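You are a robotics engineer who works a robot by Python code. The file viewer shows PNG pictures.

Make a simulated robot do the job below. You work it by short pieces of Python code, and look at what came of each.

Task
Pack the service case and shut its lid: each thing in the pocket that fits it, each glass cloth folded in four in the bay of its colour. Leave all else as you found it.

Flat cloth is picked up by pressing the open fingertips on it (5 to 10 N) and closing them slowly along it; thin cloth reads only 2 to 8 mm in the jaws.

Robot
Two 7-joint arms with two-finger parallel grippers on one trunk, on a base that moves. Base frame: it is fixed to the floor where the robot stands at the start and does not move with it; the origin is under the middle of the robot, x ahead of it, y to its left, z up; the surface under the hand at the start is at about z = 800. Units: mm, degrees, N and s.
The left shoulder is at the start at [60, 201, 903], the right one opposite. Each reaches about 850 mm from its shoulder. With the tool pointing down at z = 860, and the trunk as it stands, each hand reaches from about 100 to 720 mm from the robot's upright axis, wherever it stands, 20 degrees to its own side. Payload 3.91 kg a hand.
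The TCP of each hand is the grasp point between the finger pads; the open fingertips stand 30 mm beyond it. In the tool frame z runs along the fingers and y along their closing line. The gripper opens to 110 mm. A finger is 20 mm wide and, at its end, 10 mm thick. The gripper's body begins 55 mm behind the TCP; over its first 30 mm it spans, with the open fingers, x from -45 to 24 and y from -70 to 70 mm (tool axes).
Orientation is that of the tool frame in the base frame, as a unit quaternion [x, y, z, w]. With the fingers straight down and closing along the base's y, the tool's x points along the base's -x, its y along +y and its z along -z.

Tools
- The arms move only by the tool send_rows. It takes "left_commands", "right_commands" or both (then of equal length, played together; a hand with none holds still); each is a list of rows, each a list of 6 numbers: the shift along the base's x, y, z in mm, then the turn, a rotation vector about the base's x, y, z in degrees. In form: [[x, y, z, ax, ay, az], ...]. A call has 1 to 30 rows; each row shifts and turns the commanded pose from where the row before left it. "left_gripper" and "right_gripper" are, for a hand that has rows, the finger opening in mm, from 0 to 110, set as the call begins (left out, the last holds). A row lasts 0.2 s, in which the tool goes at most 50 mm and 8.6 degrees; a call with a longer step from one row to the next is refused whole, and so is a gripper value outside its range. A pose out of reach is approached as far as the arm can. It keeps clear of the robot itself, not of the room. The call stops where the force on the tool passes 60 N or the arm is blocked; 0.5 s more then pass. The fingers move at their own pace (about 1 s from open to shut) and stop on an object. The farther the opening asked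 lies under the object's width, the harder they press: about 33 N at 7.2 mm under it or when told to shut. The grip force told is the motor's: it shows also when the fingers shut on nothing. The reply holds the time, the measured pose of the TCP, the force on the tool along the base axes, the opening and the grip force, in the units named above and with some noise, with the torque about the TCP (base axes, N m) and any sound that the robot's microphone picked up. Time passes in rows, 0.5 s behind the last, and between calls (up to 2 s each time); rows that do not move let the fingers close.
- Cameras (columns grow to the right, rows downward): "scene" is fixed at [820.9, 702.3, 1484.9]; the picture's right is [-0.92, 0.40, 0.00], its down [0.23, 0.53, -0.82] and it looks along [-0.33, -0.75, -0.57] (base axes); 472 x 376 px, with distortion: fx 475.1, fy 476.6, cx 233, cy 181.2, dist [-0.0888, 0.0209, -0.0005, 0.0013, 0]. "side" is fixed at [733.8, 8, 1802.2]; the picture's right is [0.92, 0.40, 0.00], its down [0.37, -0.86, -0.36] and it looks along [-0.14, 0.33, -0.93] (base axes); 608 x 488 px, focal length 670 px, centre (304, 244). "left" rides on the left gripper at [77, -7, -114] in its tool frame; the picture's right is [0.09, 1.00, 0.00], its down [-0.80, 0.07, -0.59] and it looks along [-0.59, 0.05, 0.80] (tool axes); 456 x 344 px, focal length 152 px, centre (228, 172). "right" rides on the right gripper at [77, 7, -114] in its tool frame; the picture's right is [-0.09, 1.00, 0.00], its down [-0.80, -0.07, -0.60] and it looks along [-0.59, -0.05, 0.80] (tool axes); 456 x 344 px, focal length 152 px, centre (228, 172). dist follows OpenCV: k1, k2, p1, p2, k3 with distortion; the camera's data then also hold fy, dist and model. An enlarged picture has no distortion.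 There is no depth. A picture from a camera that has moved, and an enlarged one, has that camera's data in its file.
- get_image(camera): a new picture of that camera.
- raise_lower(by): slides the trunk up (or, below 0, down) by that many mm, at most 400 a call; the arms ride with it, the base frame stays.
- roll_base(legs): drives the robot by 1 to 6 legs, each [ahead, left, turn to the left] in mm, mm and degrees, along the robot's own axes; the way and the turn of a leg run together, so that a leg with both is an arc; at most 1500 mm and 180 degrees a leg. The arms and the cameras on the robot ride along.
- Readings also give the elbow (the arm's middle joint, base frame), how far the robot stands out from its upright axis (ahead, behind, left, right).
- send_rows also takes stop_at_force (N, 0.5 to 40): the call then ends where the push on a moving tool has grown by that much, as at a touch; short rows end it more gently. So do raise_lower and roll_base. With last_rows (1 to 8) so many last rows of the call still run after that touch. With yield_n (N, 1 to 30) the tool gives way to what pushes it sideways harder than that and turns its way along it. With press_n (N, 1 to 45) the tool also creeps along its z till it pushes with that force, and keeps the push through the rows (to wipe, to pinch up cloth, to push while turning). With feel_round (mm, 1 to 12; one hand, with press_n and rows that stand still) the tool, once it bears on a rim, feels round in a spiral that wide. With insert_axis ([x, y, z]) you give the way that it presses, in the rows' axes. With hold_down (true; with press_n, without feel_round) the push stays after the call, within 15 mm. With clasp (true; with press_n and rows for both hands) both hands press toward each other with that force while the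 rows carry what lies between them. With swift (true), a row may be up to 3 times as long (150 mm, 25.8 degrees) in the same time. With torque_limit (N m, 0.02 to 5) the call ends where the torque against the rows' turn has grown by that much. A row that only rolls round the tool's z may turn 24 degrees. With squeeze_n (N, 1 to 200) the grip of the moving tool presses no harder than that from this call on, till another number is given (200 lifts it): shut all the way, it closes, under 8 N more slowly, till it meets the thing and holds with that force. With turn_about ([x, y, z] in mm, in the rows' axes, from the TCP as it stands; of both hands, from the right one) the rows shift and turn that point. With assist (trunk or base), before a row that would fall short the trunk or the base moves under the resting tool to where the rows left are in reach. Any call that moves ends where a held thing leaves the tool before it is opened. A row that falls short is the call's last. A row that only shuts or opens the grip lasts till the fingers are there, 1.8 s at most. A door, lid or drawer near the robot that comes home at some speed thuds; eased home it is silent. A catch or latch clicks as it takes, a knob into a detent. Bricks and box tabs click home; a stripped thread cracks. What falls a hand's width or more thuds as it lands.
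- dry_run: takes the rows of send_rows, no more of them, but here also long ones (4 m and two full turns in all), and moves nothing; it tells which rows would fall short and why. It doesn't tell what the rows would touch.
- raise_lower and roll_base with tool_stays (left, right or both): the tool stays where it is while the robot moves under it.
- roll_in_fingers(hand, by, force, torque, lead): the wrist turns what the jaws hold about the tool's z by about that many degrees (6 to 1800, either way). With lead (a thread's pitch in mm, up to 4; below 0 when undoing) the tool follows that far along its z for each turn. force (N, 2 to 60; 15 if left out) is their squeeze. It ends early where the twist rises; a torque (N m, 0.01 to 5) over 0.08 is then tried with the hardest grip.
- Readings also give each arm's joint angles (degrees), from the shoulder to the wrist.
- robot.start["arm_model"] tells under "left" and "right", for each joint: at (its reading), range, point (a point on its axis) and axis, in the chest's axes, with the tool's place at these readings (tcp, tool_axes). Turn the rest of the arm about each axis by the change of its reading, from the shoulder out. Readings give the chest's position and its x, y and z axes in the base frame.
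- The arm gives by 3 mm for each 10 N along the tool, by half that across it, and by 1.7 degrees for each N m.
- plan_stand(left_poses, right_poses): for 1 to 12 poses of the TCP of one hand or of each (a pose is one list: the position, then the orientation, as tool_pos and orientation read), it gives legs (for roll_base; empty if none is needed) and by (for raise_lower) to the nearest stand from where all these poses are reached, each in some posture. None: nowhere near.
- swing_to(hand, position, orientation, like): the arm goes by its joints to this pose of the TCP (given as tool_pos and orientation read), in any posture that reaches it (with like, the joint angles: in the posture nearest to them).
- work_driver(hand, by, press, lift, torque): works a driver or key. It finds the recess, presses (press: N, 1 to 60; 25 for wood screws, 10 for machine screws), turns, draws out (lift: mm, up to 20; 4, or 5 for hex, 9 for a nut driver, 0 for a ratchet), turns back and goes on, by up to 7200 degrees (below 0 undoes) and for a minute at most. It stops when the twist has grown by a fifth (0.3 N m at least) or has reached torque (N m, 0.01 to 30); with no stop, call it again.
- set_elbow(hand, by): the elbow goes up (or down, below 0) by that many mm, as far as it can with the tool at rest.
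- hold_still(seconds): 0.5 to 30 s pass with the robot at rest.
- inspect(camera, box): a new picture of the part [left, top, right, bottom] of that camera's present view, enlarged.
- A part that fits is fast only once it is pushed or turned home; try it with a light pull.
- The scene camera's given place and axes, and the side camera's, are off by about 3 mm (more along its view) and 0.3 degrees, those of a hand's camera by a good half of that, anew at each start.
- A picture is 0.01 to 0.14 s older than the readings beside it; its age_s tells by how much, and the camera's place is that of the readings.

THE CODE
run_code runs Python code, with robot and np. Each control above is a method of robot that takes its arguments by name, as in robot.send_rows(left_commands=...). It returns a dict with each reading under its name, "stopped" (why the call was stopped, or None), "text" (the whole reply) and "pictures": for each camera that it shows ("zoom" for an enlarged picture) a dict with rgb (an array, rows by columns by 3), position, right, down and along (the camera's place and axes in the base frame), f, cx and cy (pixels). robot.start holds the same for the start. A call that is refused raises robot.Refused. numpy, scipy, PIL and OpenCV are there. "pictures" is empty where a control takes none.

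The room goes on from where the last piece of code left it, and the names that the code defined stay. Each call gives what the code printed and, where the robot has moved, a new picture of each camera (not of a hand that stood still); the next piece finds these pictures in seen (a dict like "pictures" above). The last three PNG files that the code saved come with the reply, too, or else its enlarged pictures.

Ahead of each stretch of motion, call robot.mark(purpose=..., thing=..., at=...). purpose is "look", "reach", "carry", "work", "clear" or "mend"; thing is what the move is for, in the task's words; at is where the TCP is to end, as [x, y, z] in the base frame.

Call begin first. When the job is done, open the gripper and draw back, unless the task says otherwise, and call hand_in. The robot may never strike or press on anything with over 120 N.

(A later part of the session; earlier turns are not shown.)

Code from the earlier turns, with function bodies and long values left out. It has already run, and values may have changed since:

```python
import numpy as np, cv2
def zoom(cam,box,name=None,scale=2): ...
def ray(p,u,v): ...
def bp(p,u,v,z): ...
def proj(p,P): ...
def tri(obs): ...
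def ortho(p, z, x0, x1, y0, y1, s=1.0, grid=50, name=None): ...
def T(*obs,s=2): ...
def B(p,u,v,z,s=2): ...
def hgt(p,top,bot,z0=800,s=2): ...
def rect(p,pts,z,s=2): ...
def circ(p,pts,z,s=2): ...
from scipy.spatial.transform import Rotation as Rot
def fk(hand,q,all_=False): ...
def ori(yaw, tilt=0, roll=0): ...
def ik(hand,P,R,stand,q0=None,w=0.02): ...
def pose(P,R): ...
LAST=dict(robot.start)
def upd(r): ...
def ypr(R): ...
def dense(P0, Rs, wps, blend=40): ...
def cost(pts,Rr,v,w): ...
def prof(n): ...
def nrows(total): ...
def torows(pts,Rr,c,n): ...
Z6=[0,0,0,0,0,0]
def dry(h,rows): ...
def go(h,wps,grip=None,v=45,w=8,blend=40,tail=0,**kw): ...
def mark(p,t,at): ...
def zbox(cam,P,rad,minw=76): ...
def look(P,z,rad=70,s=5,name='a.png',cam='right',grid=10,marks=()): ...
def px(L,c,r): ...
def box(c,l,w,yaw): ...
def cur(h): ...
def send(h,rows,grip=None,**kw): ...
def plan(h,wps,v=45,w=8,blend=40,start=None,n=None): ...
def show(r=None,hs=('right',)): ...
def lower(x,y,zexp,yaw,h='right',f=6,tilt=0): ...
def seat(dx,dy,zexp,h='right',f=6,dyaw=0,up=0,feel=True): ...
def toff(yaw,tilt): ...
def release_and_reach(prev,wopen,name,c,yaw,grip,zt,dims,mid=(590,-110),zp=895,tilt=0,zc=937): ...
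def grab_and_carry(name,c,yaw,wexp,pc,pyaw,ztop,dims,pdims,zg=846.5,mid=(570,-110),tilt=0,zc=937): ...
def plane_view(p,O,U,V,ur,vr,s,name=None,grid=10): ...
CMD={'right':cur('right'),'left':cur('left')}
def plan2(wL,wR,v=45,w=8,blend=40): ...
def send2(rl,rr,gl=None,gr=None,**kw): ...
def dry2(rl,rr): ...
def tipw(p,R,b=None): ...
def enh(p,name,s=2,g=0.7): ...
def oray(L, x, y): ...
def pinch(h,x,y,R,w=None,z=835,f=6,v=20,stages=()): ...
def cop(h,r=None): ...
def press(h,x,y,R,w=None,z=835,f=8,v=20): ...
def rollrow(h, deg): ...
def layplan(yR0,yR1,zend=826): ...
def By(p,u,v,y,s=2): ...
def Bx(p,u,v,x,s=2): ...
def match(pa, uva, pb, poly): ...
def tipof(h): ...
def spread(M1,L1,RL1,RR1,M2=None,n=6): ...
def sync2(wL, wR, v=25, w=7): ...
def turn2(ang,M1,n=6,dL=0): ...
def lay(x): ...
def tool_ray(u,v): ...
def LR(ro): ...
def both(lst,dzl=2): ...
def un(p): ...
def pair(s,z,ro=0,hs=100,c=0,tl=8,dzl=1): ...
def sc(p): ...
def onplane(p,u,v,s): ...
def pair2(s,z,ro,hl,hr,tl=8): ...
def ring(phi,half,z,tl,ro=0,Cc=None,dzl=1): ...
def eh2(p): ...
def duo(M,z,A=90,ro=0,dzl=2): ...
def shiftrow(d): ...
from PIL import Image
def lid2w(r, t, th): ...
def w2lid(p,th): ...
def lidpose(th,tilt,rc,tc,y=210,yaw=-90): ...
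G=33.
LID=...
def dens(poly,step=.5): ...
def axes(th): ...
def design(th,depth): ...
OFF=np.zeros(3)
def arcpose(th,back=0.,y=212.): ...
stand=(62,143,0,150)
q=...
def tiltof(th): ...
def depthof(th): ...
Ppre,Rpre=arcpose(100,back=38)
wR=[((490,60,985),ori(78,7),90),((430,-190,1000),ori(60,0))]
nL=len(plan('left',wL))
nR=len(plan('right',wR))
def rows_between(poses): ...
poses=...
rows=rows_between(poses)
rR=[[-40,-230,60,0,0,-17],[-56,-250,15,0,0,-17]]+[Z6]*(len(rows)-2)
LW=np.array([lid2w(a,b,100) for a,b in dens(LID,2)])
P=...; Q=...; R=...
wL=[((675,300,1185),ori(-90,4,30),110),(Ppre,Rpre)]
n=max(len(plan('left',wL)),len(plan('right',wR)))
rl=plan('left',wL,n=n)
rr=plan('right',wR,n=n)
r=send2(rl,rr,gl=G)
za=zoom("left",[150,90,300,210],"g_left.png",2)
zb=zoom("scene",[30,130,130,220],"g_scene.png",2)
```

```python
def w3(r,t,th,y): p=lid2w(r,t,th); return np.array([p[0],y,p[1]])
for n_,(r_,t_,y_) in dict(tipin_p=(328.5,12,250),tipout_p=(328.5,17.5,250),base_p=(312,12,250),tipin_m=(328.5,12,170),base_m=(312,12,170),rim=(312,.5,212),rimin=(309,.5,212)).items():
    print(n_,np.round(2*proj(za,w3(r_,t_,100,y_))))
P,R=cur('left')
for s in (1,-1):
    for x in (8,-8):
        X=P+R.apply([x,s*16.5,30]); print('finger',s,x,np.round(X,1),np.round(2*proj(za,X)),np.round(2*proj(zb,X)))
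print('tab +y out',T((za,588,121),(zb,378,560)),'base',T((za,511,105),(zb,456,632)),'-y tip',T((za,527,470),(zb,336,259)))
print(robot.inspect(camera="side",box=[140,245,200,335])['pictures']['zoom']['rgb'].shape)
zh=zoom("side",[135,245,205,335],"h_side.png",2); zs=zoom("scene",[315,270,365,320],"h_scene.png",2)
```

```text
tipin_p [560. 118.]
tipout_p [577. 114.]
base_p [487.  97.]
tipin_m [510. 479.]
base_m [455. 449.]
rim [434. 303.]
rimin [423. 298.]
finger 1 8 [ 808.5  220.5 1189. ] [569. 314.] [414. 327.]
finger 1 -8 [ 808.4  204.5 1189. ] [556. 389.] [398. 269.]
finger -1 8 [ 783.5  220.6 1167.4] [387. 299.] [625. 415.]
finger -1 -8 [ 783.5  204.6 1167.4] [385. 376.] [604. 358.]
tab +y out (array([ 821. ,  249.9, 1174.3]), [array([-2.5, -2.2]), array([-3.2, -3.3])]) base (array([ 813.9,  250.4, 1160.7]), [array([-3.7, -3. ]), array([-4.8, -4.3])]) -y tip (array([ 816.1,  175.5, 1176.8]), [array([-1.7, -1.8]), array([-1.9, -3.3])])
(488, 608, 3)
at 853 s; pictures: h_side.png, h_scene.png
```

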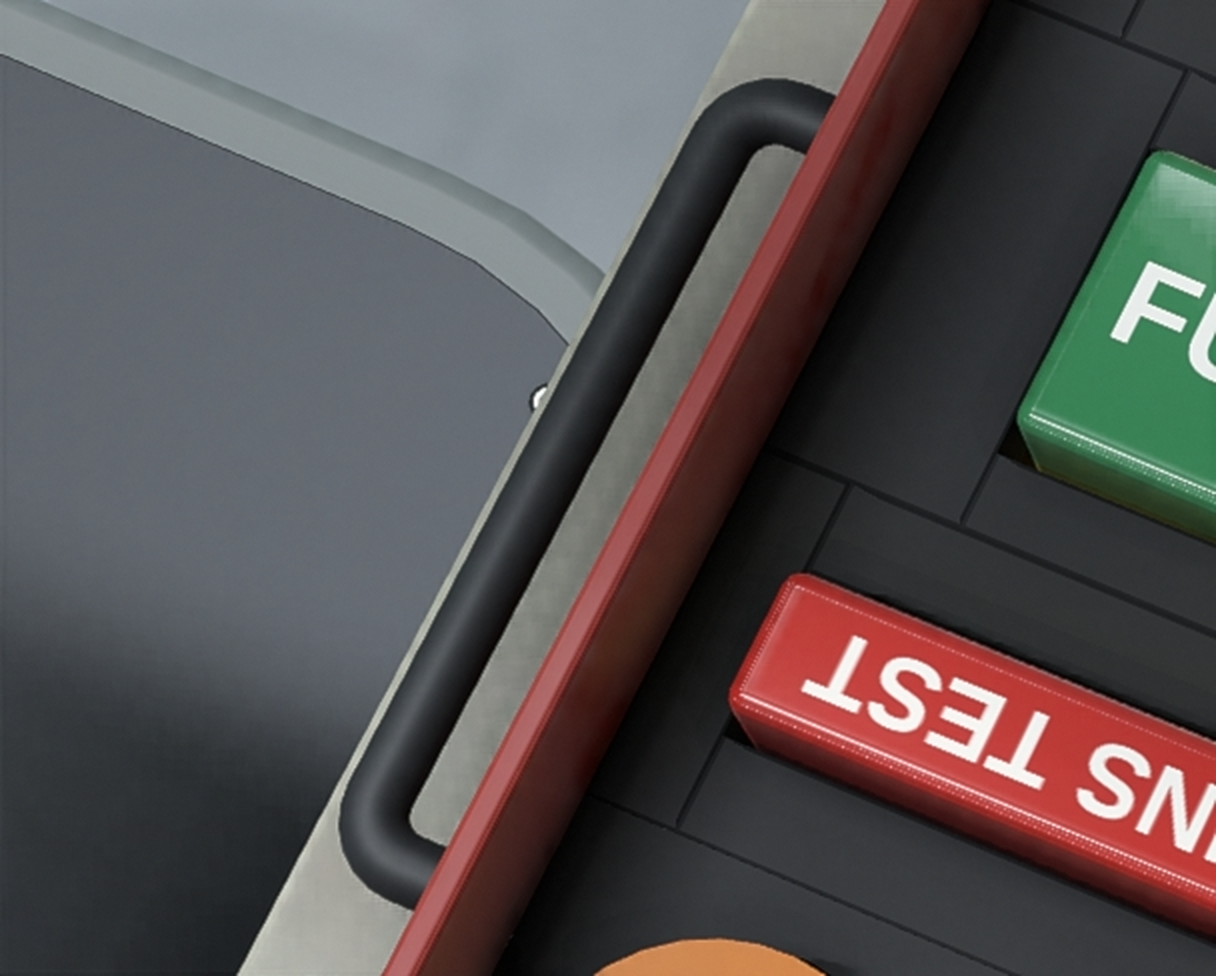

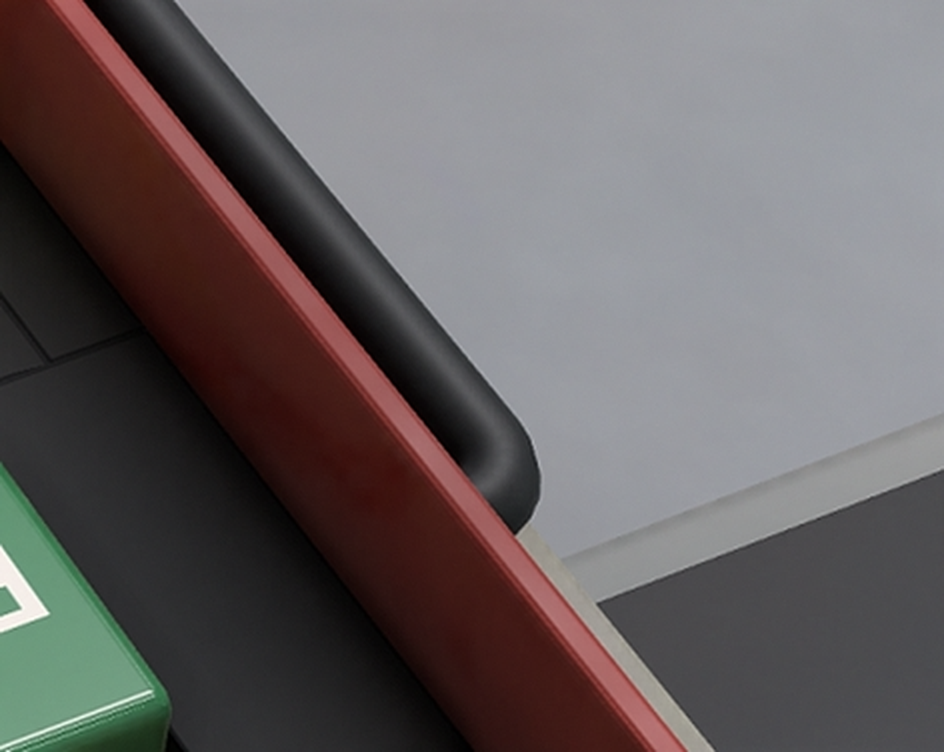

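```python
print('handle',T((zh,735,125),(zs,510,475)))
def ap(th,back=0.):
    P,R=arcpose(th,back); return P+np.array([.5,0,1.5])*np.interp(th,[40,100],[0,1]),R
mark("reach","lid",ap(100)[0])
poses=[CMD['left'],ap(100,26),ap(100,13),ap(100,0)]
r=send('left',rows_between(poses),stop_at_force=6); show(r,('left',)); print(r['stopped'])
if not r['stopped']:
    v=np.array([.8,1.6,2.4,3.1,3.7,4.1]+[4.4]*13+[4.0,3.6,3.1,2.6,2.1,1.6,1.1,.6]); ths=100-np.cumsum(v)*(92/v.sum())
    poses=[CMD['left']]+[ap(t) for t in ths]
    mark("work","lid",poses[-1][0])
    r=send('left',rows_between(poses)); show(r,('left',)); print(r['text'])
za=zoom("left",[150,90,300,210],"g_left.png",2)
```

```text
handle (array([416. , 264.3, 826.8]), [array([-3.5, -3.4]), array([-5.5,  2.1])])
left [ 801.   212.9 1173.9] err [-1.6  0.9 -0.8] ypr [-90.1  -0.2  40.8] F [0.0, 0.1, 0.0] w 33.1 gf 0.1 q [-14  56  26  32 -58  66 -63]
None
left [421.  212.  928.2] err [-1.4 -0.  -1.5] ypr [-90.   -0.1  51.1] F [-2.3, -0.7, -1.3] w 33.5 gf 1.0 q [ -21   39   22  146 -122   67   59]
clock: 860.4
left_tool_pos: [421.6, 212.3, 929.9]
left_orientation: [0.638, 0.638, 0.307, 0.304]
left_force: [-2.3, -0.7, -1.3]
left_moment: [-0.04, 0.03, 0.03]
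left_gripper_width: 33.5
left_grasp_force: 1.0
left_joint angles: [-21.2, 39.4, 22.0, 145.7, -122.5, 67.1, 58.7]
left_elbow: [319.4, 362.1, 1327.3]
right_tool_pos: [432.1, -190.4, 1000.7]
right_orientation: [-0.5, 0.866, 0.002, -0.001]
right_force: [0.8, -0.1, -0.4]
right_moment: [-0.01, 0.0, 0.02]
right_gripper_width: 69.7
right_grasp_force: 0.1
right_joint angles: [14.5, 7.5, 1.8, 110.9, -23.1, 59.2, -61.2]
right_elbow: [160.5, -184.5, 1366.9]
left joints allow a turn about the tool's z of: [280.0, -150.0]
trunk travel left (down, up): [-498.0, 92.0]
robot x, y, heading: [59.9, 141.7, -0.1]
stands out: [433.0, 287.0, 298.0, 422.0]
chest position: [61.6, 142.4, 1053.3]
chest axes: [[1.0, -0.0012, -0.0013], [0.0012, 1.0, 0.0006], [0.0013, -0.0006, 1.0]]
at 860 s; pictures: scene, left, side, g_left.png
```

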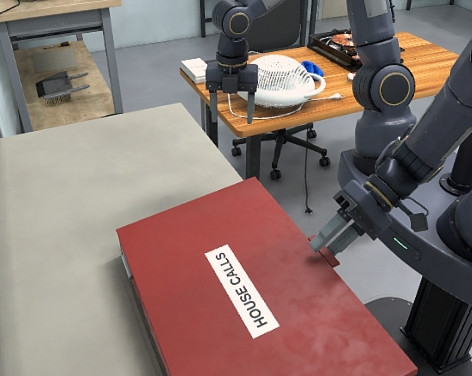

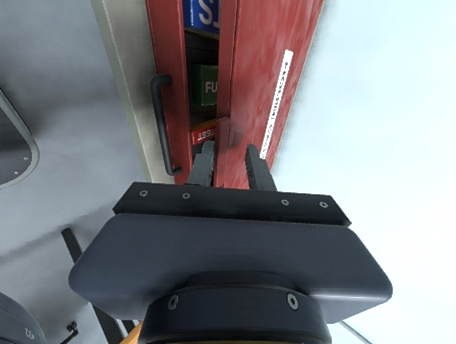

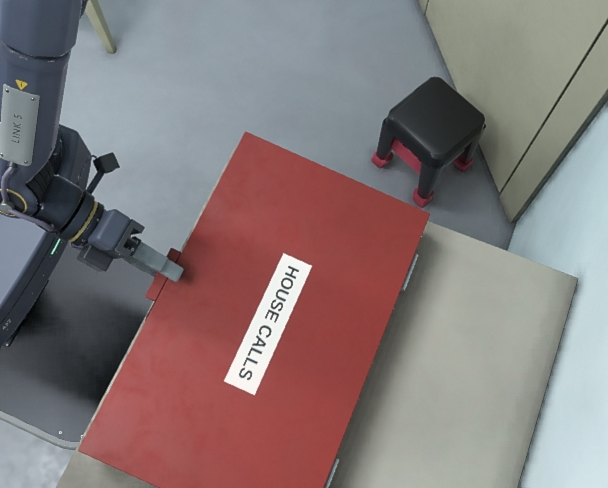

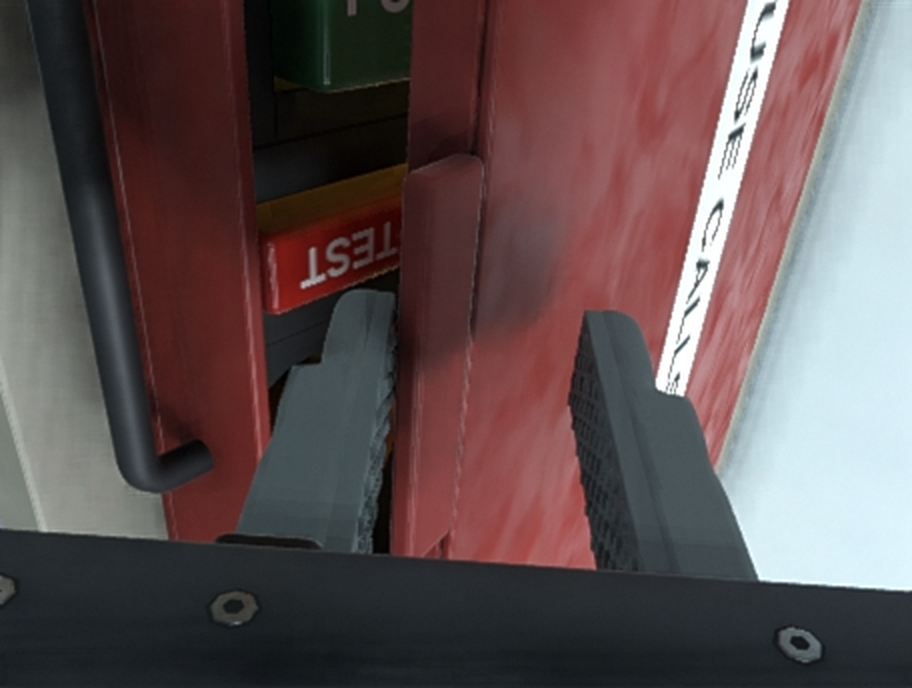

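```python
zb=zoom("scene",[295,225,355,280],"g_scene.png",2)
zc=zoom("side",[135,240,205,310],"g_side.png",2)
P,R=cur('left')
for s in (1,-1):
    X=P+R.apply([8,s*16.75,30]); print('finger',s,np.round(X,1),w2lid(X[[0,2]],8),np.round(2*proj(za,X)),np.round(2*proj(zb,X)))
for n_,(r_,t_,y_) in dict(tipin_p=(328.5,12,250),tipout_p=(328.5,17.5,250),base_p=(312,17.5,250),tipin_c=(328.5,12,220),tipin_m=(328.5,12,170),rim=(312,.5,220)).items():
    print(n_,np.round(2*proj(za,w3(r_,t_,8,y_))),np.round(2*proj(zb,w3(r_,t_,8,y_))),np.round(2*proj(zc,w3(r_,t_,8,y_))))
for th in (6,4,2,0,-1,-2):
    P,R=ap(th); X=P+R.apply([0,-16.5,30]); Y=P+R.apply([0,-26.5,30]); U=P+R.apply([0,16.5,30]); print(th,np.round(X,1),np.round(Y,1),np.round(U,1))
```

```text
finger 1 [454.9 220.  922.4] [299.1  29.1] [570. 314.] [344. 386.]
finger -1 [433.9 220.  896.3] [316.3   0.3] [386. 299.] [463. 488.]
tipin_p [408. 160.] [679. 544.] [625.  88.]
tipout_p [440. 169.] [679. 514.] [622.  71.]
base_p [497. 145.] [566. 565.] [769. 139.]
tipin_c [400. 345.] [545. 389.] [488. 342.]
tipin_m [391. 568.] [337. 151.] [254. 777.]
rim [400. 292.] [435. 500.] [643. 440.]
6 [433.2 212.  888. ] [427.  212.  880.1] [453.8 212.  913.7]
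4 [432.3 212.  877.3] [426.  212.  869.4] [452.8 212.  903.1]
2 [431.2 212.  865.9] [425.  212.  858.1] [451.6 212.  891.9]
0 [430.6 212.  854.6] [424.4 212.  846.7] [450.9 212.  880.6]
-1 [430.4 212.  848.8] [424.2 212.  841. ] [450.7 212.  874.8]
-2 [430.3 212.  843.1] [424.2 212.  835.3] [450.6 212.  869.1]
at 860 s; pictures: g_scene.png, g_side.png
```

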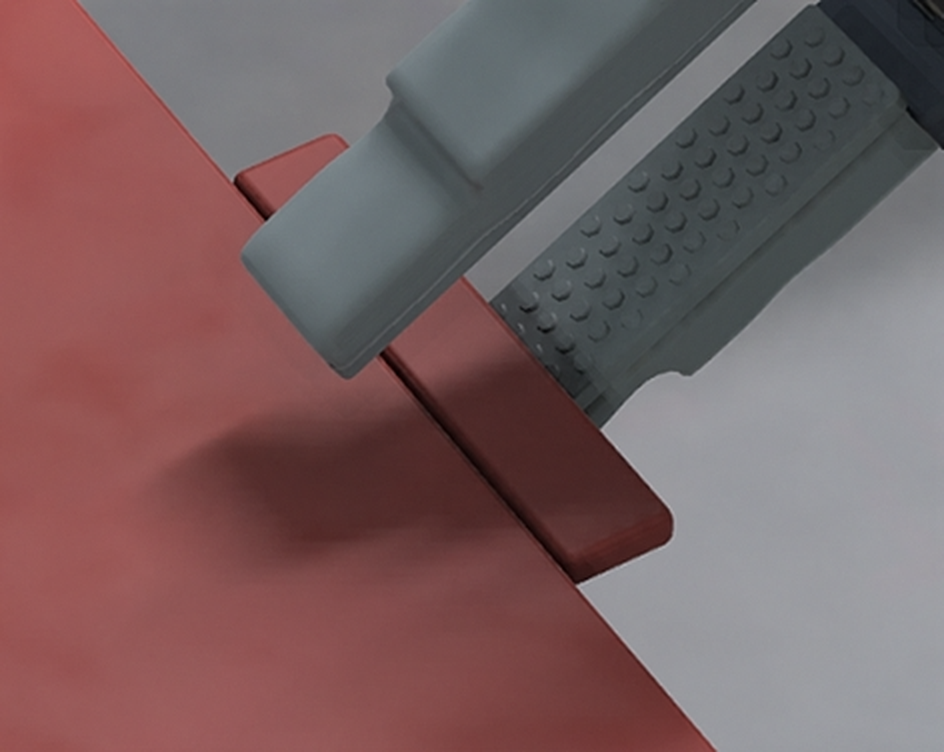

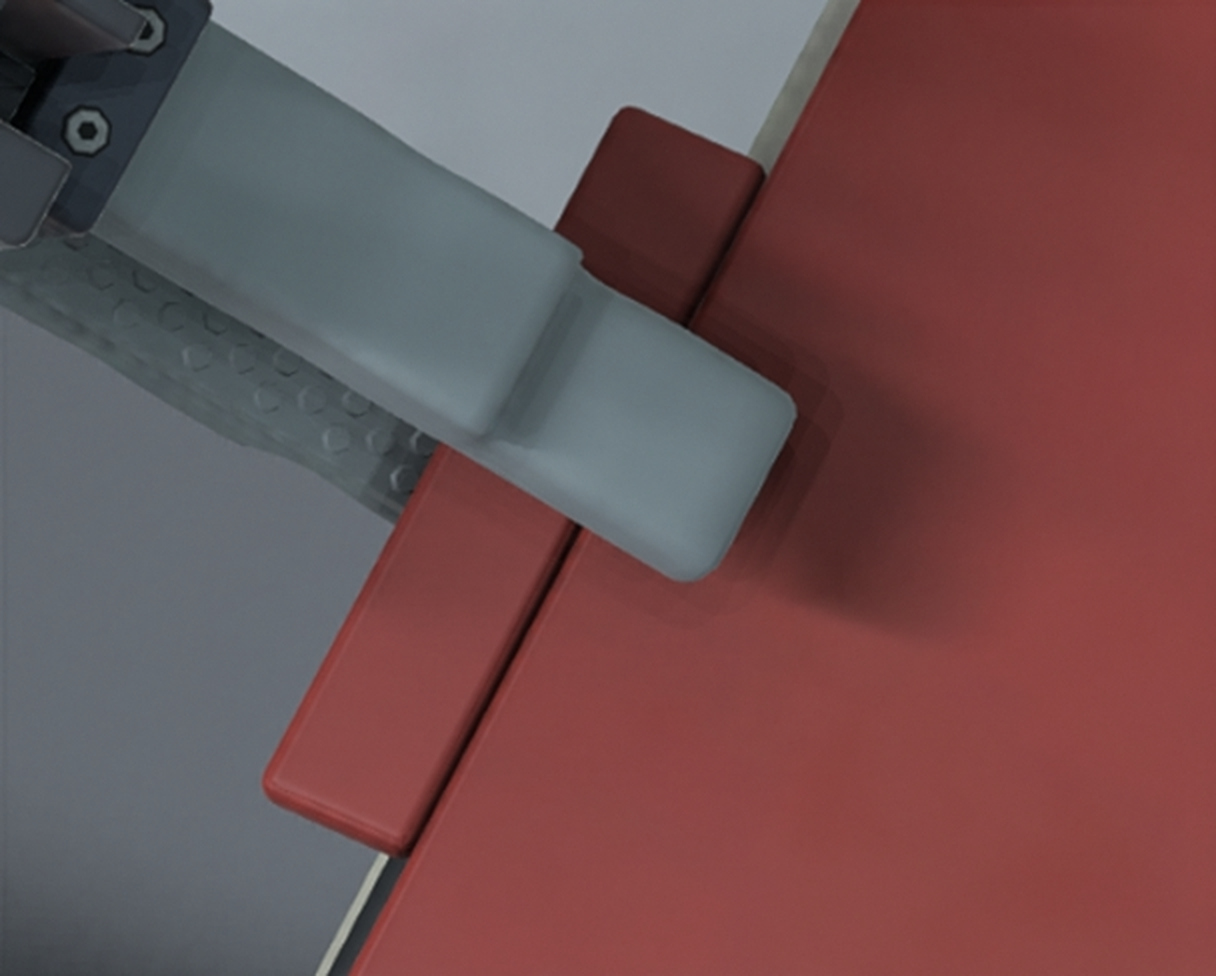

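```python
poses=[CMD['left']]+[(ap(t)[0]+[.8,0,0],ap(t)[1]) for t in (7,6,5,4,3,2.2,1.5,.9,.4,-.1,-.6,-1.1,-1.6,-2.0,-2.4,-2.8)]
mark("work","lid",poses[-2][0])
r=send('left',rows_between(poses),stop_at_force=11); show(r,('left',)); print(r['text'][:420]); print([ (k,v) for k,v in r.items() if 'sound' in k or 'heard' in k or 'stopped' in k])
za=zoom("left",[150,90,300,210],"g_left.png",2)
zb=zoom("scene",[295,240,365,310],"g_scene.png",2)
```

```text
left [417.3 212.6 872.4] err [-0.3  0.7  2.3] ypr [-90.1  -0.1  52.8] F [-0.3, -0.2, 8.5] w 34.1 gf 2.8 q [ -21   57   16  145 -135   80   71]
clock: 863.9
left_tool_pos: [417.4, 211.2, 873.3]
left_orientation: [0.634, 0.634, 0.314, 0.313]
left_force: [-0.3, -0.2, 8.5]
left_moment: [-0.07, -0.31, -0.01]
left_gripper_width: 34.1
left_grasp_force: 2.8
left_joint angles: [-20.8, 56.9, 16.2, 145.2, -135.1, 79.7, 71.0]
left_elbow: [383.1, 311.9, 1262.1]
right_tool_pos: [431.9, -190.6, 1000.7]
right_orientation: [-0.5, 0.866, 0.001, 0.0]
right_force: [-0.3, -0.4,
[('stopped', None)]
at 864 s; pictures: scene, left, side, g_left.png, g_scene.png
```

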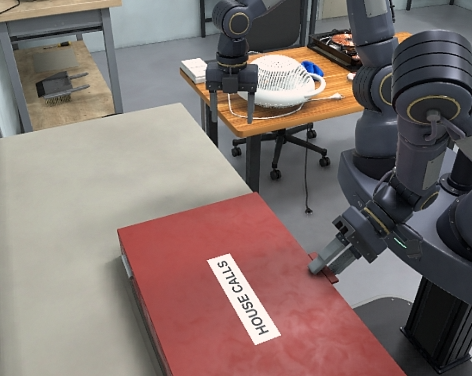

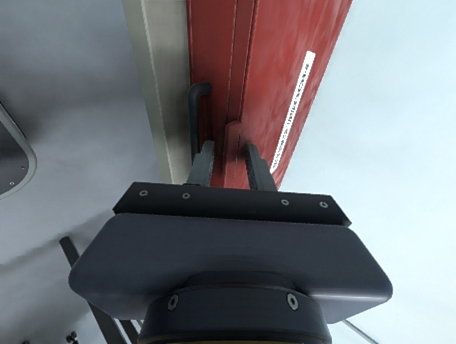

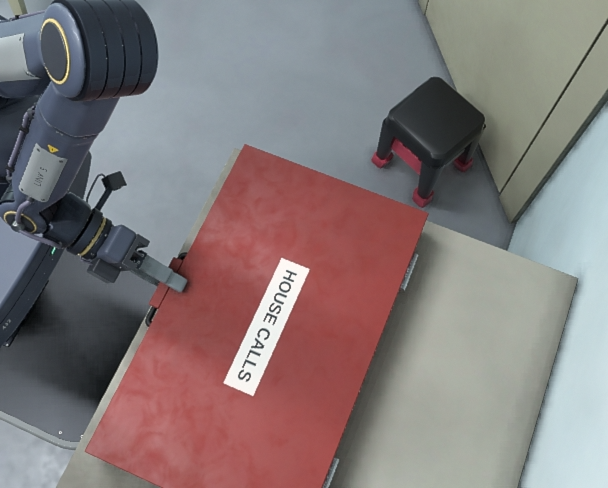

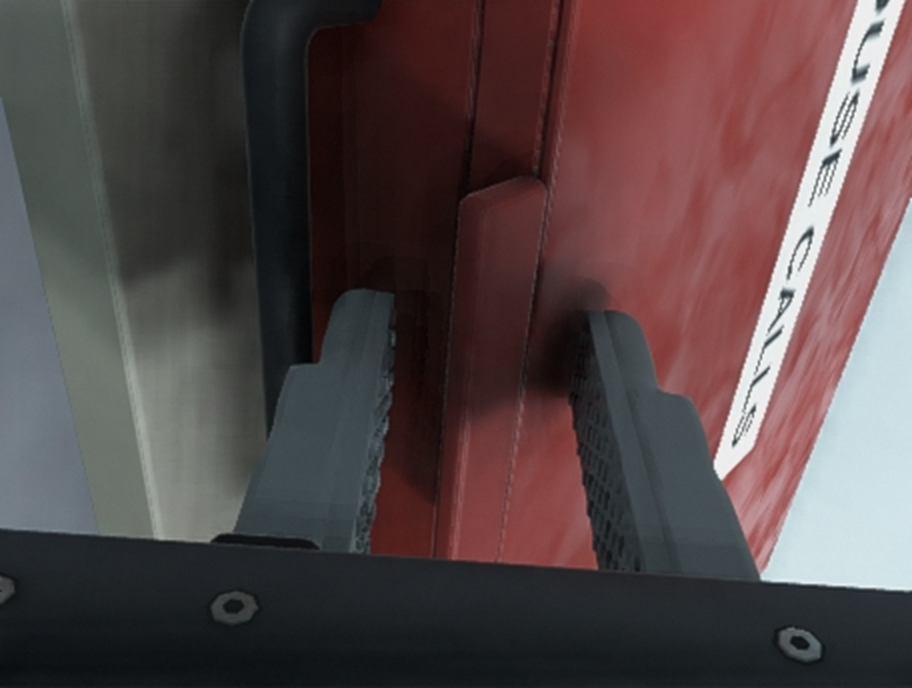

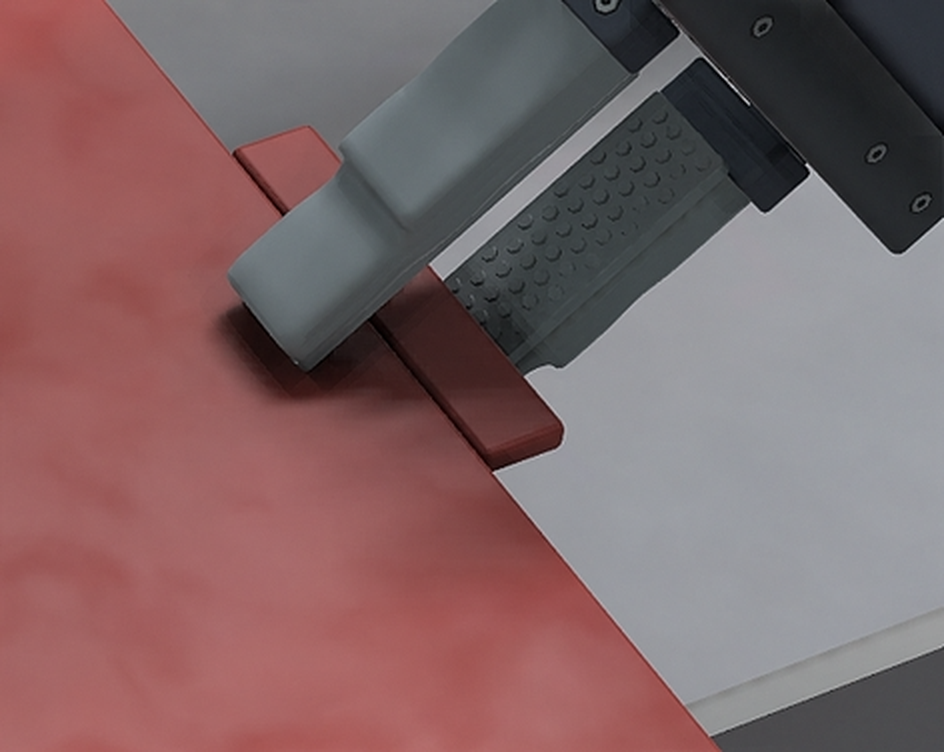

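```python
print(r['text'][420:])
zc0=zoom("side",[70,120,270,480],None)
P,R=CMD['left']; d=R.apply([0,0,1])
P1=P-16*d+[0,3,3]; P2=P-30*d+[0,14,6]; P3=P2+[-2,40,35]
Pf=np.array([410,420,1010.]); Rf=ori(-70,0,8)
poses=[CMD['left'],(P-5*d+[0,0,2],R),(P1,R),(P2,ori(-90,0,51)),(P3,ori(-88,0,45))]
rows1=rows_between(poses)
rows2=plan('left',[(Pf,Rf)],start=poses[-1])
dr=robot.dry_run(left_commands=rows1+rows2); print(dr['text'])
if 'every row is in reach' in dr['text']:
    mark("clear","lid",Pf)
    r=send('left',rows1); show(r,('left',)); print(r['stopped'])
    if not r['stopped']:
        r=send('left',rows2,70); show(r,('left',)); print(r['text'])
```

```text
-0.6]
right_moment: [0.01, -0.01, 0.0]
right_gripper_width: 69.7
right_grasp_force: 0.1
right_joint angles: [14.5, 7.5, 1.8, 110.9, -23.1, 59.2, -61.2]
right_elbow: [160.5, -184.5, 1366.9]
left joints allow a turn about the tool's z of: [310.0, -150.0]
trunk travel left (down, up): [-498.0, 92.0]
robot x, y, heading: [60.0, 141.7, -0.1]
stands out: [432.0, 287.0, 291.0, 423.0]
chest position: [61.4, 142.2, 1053.5]
chest axes: [[1.0, -0.0012, -0.0011], [0.0012, 1.0, 0.0008], [0.0011, -0.0008, 1.0]]
left hand would fall short: row 4 (row 4: joint 4 at its end (1 is at the shoulder); short by 27.0 mm and 3.0 degrees; another posture of the arm reaches the last pose; with assist the robot looks for a place from which the rows are in reach)
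at 864 s; pictures: scene, side, 1874_zoom.png
```

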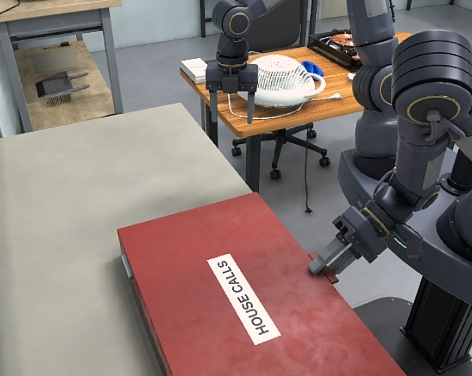

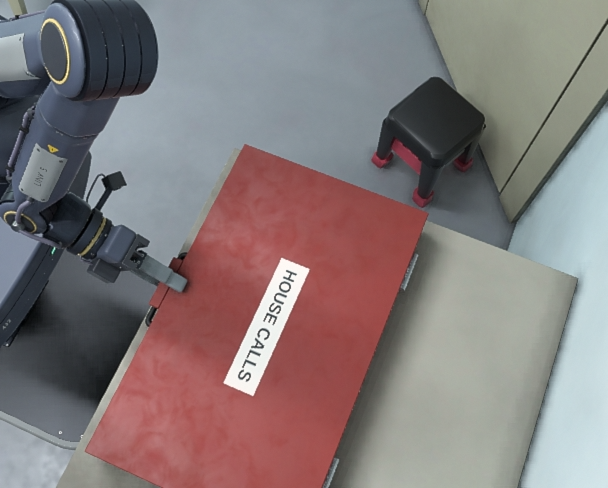

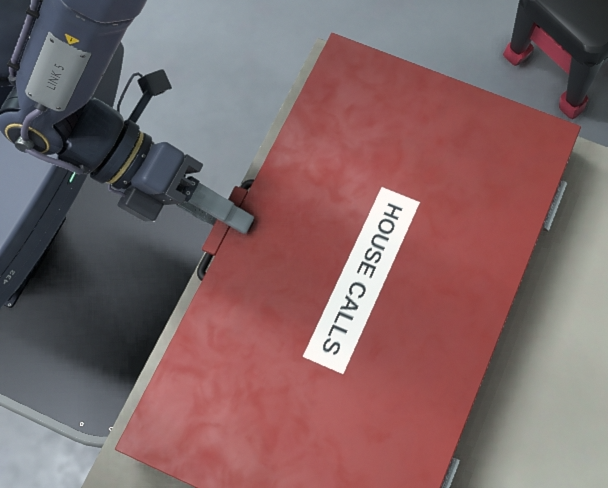

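```python
P,R=CMD['left']; d=R.apply([0,0,1]); tip=P+30*d; print(tip)
poses=[CMD['left'],(P-5*d+[0,0,2],R),(P-16*d+[0,0,3],R),tipw(tip-28*d+[0,0,6],ori(-90,0,50)),tipw((416,212,897),ori(-90,0,44)),tipw((418,214,922),ori(-90,0,37))]
rows1=rows_between(poses)
Pf=np.array([435,330,1030.]); Rf=ori(-70,0,4)
rows2=plan('left',[((420,245,995),ori(-85,0,17),50),(Pf,Rf)],start=poses[-1])
for Pp,Rp in poses: print(np.round(Pp+Rp.apply([0,-16.5,30]),1),np.round(Pp+Rp.apply([0,16.5,30]),1))
dr=robot.dry_run(left_commands=rows1+rows2); print(dr['text'])
if 'every row is in reach' in dr['text']:
    mark("clear","lid",Pf)
    r=send('left',rows1); show(r,('left',)); print(r['stopped'],[l for l in r['text'].split('\n') if 'sound' in l or 'hear' in l])
    if not r['stopped']:
        r=send('left',rows2,70); show(r,('left',)); print(r['text'])
```

```text
[441.27034715 212.         851.56062854]
[431.1 212.  838.6] [451.4 212.  864.6]
[427.2 212.  843.6] [447.5 212.  869.6]
[418.5 212.  851.4] [438.8 212.  877.4]
[408.6 212.  862.2] [429.8 212.  887.4]
[404.1 212.  885.5] [427.9 212.  908.5]
[404.8 214.  912.1] [431.2 214.  931.9]
every row is in reach
left [399.6 213.  946.3] err [-0.3 -1.   0.3] ypr [-89.8   0.1  37.2] F [0.5, -0.7, 0.0] w 33.1 gf 0.1 q [-17  26  28 143 -98  49  36]
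None []
left [ 435.4  330.8 1029. ] err [ 0.4  0.8 -1. ] ypr [-70.1  -0.    4. ] F [0.1, -0.2, 0.1] w 70.1 gf 0.1 q [ 10   9  27 115 -29  63 -39]
clock: 868.0
left_tool_pos: [435.3, 332.0, 1029.8]
left_orientation: [0.575, 0.817, 0.029, 0.02]
left_force: [0.1, -0.2, 0.1]
left_moment: [0.01, -0.01, -0.03]
left_gripper_width: 70.1
left_grasp_force: 0.1
left_joint angles: [9.6, 9.4, 26.8, 114.7, -29.4, 62.9, -38.8]
left_elbow: [174.3, 467.9, 1366.7]
right_tool_pos: [432.6, -190.0, 1000.9]
right_orientation: [-0.5, 0.866, 0.002, 0.0]
right_force: [-0.7, 0.3, -0.2]
right_moment: [0.01, 0.03, -0.01]
right_gripper_width: 69.7
right_grasp_force: 0.1
right_joint angles: [14.5, 7.6, 1.9, 110.8, -23.1, 59.3, -61.2]
right_elbow: [162.2, -182.4, 1365.6]
left joints allow a turn about the tool's z of: [140.0, -210.0]
trunk travel left (down, up): [-498.0, 92.0]
robot x, y, heading: [60.0, 141.7, -0.1]
stands out: [433.0, 287.0, 395.0, 422.0]
chest position: [61.6, 142.8, 1053.3]
chest axes: [[1.0, -0.0012, -0.0013], [0.0012, 1.0, 0.0002], [0.0013, -0.0002, 1.0]]
at 868 s; pictures: scene, left, side
```

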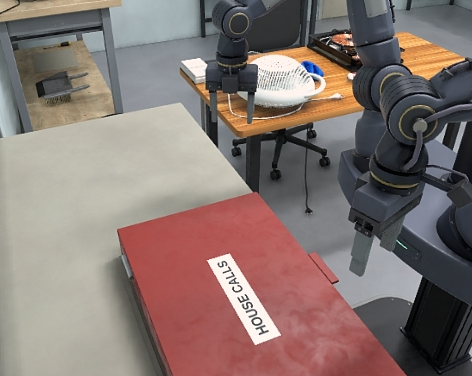

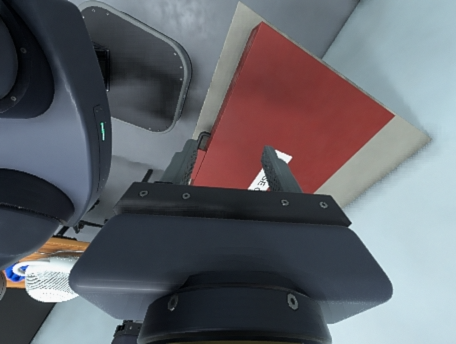

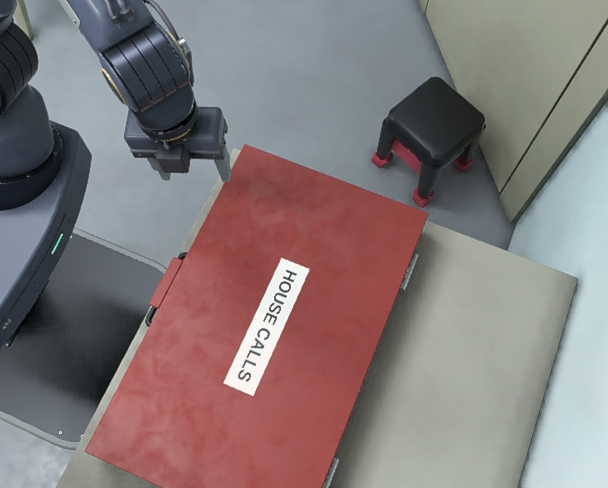

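```python
zc1=zoom("side",[70,120,270,480],None)
a=zc0['rgb'].astype(float); b=zc1['rgb'].astype(float)
import cv2
for name,(x0,y0,x1,y1) in dict(cornerA=(305,15,369,79),cornerB=(95,410,159,474),label=(300,290,396,386)).items():
    s,_=cv2.phaseCorrelate(a[y0:y1,x0:x1].mean(2),b[y0:y1,x0:x1].mean(2)); print(name,np.round(s,2))
zl=zoom("left",[180,10,300,160],"e_left.png",2)
zr=zoom("right",[170,120,310,215],"e_right.png",2)
s0=robot.start['pictures']['scene']['rgb']; s1=robot.get_image(camera='scene')['pictures']['scene']['rgb']
Image.fromarray(np.hstack([s0,s1])).resize((1888,752),Image.LANCZOS).save('e_cmp.png')
```

```text
cornerA [0.37 0.36]
cornerB [ 0.06 -0.06]
label [0.01 0.02]
at 868 s; pictures: e_left.png, e_right.png, e_cmp.png
```

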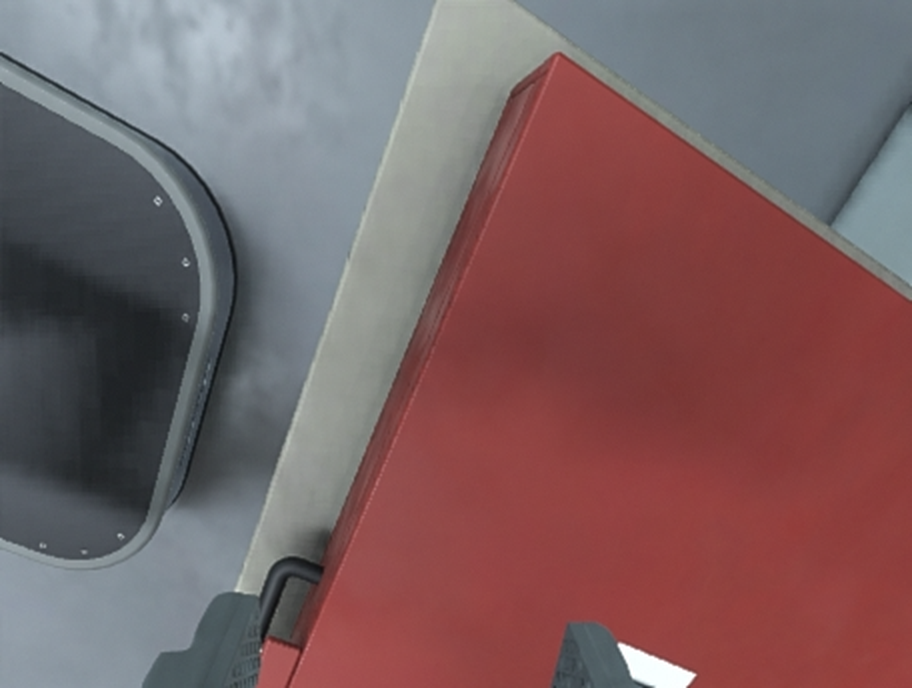

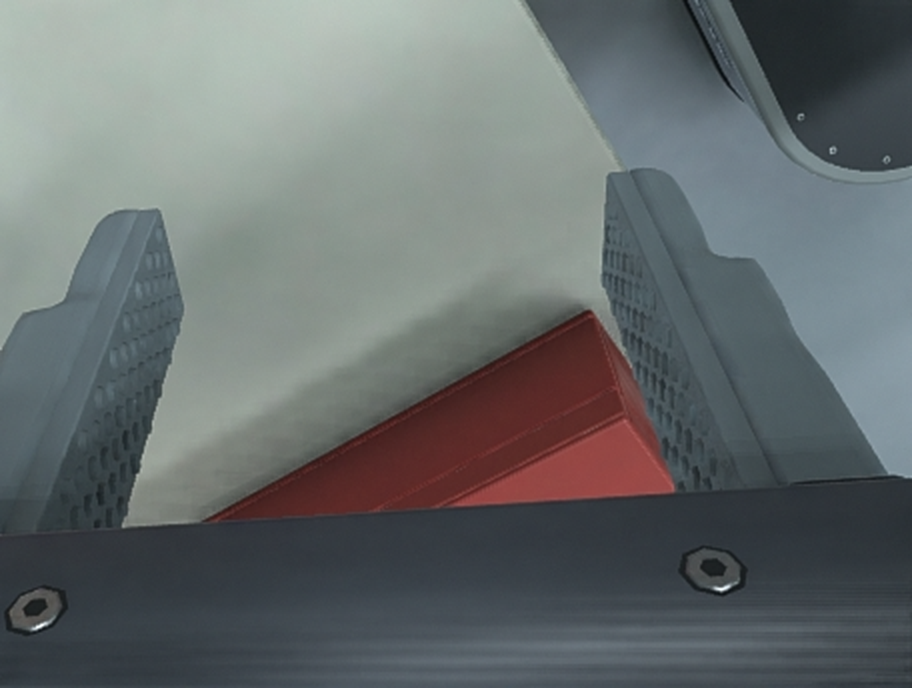

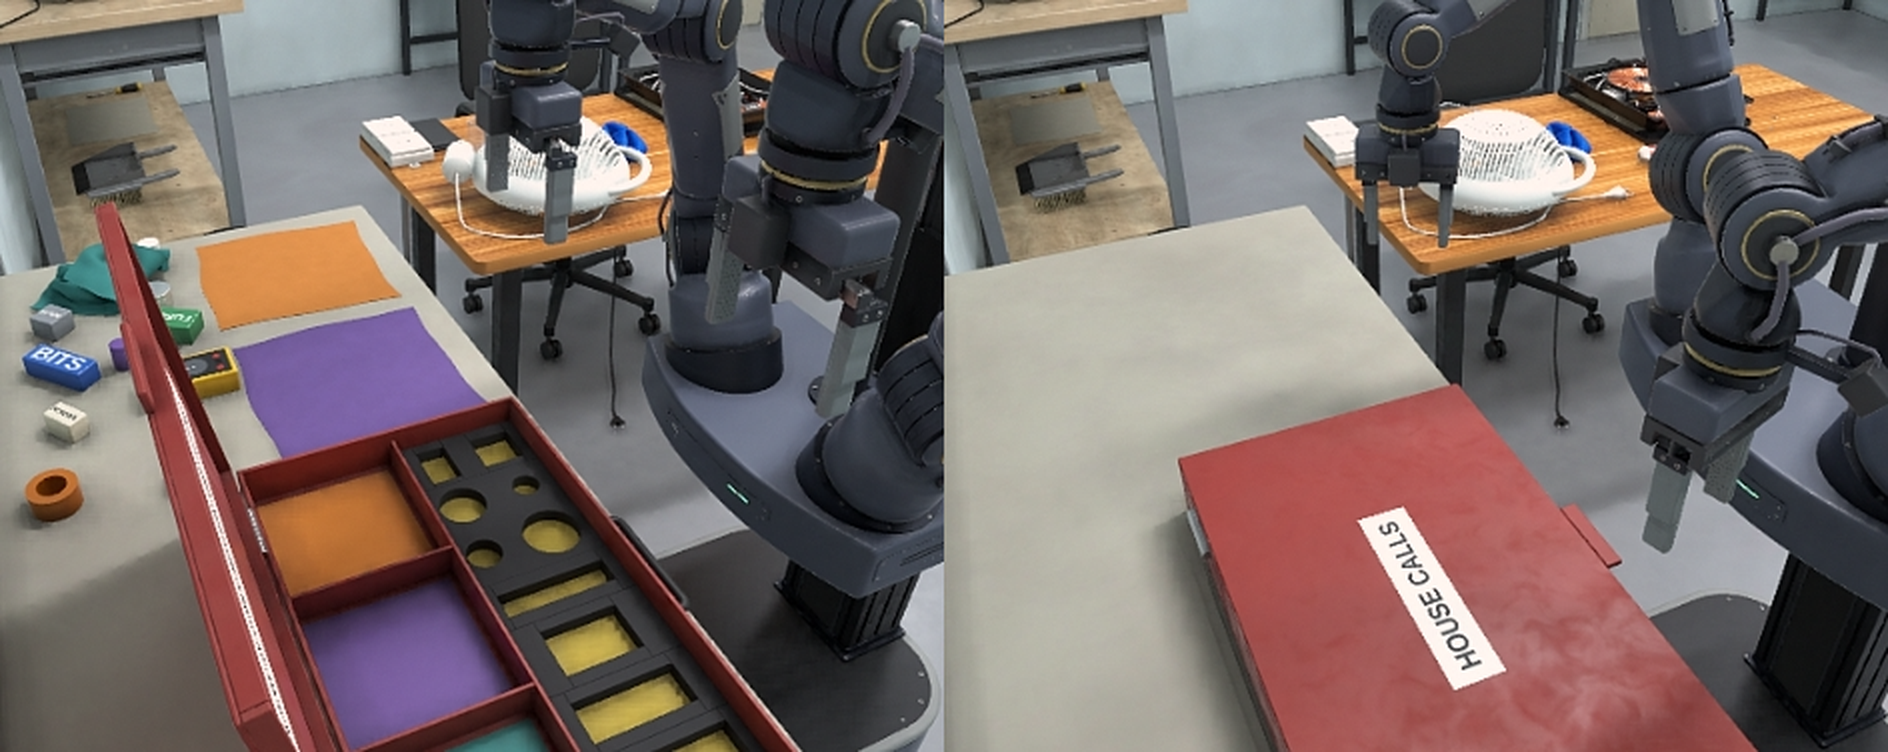

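Request:
hand_in()

```text
Handed in.
```

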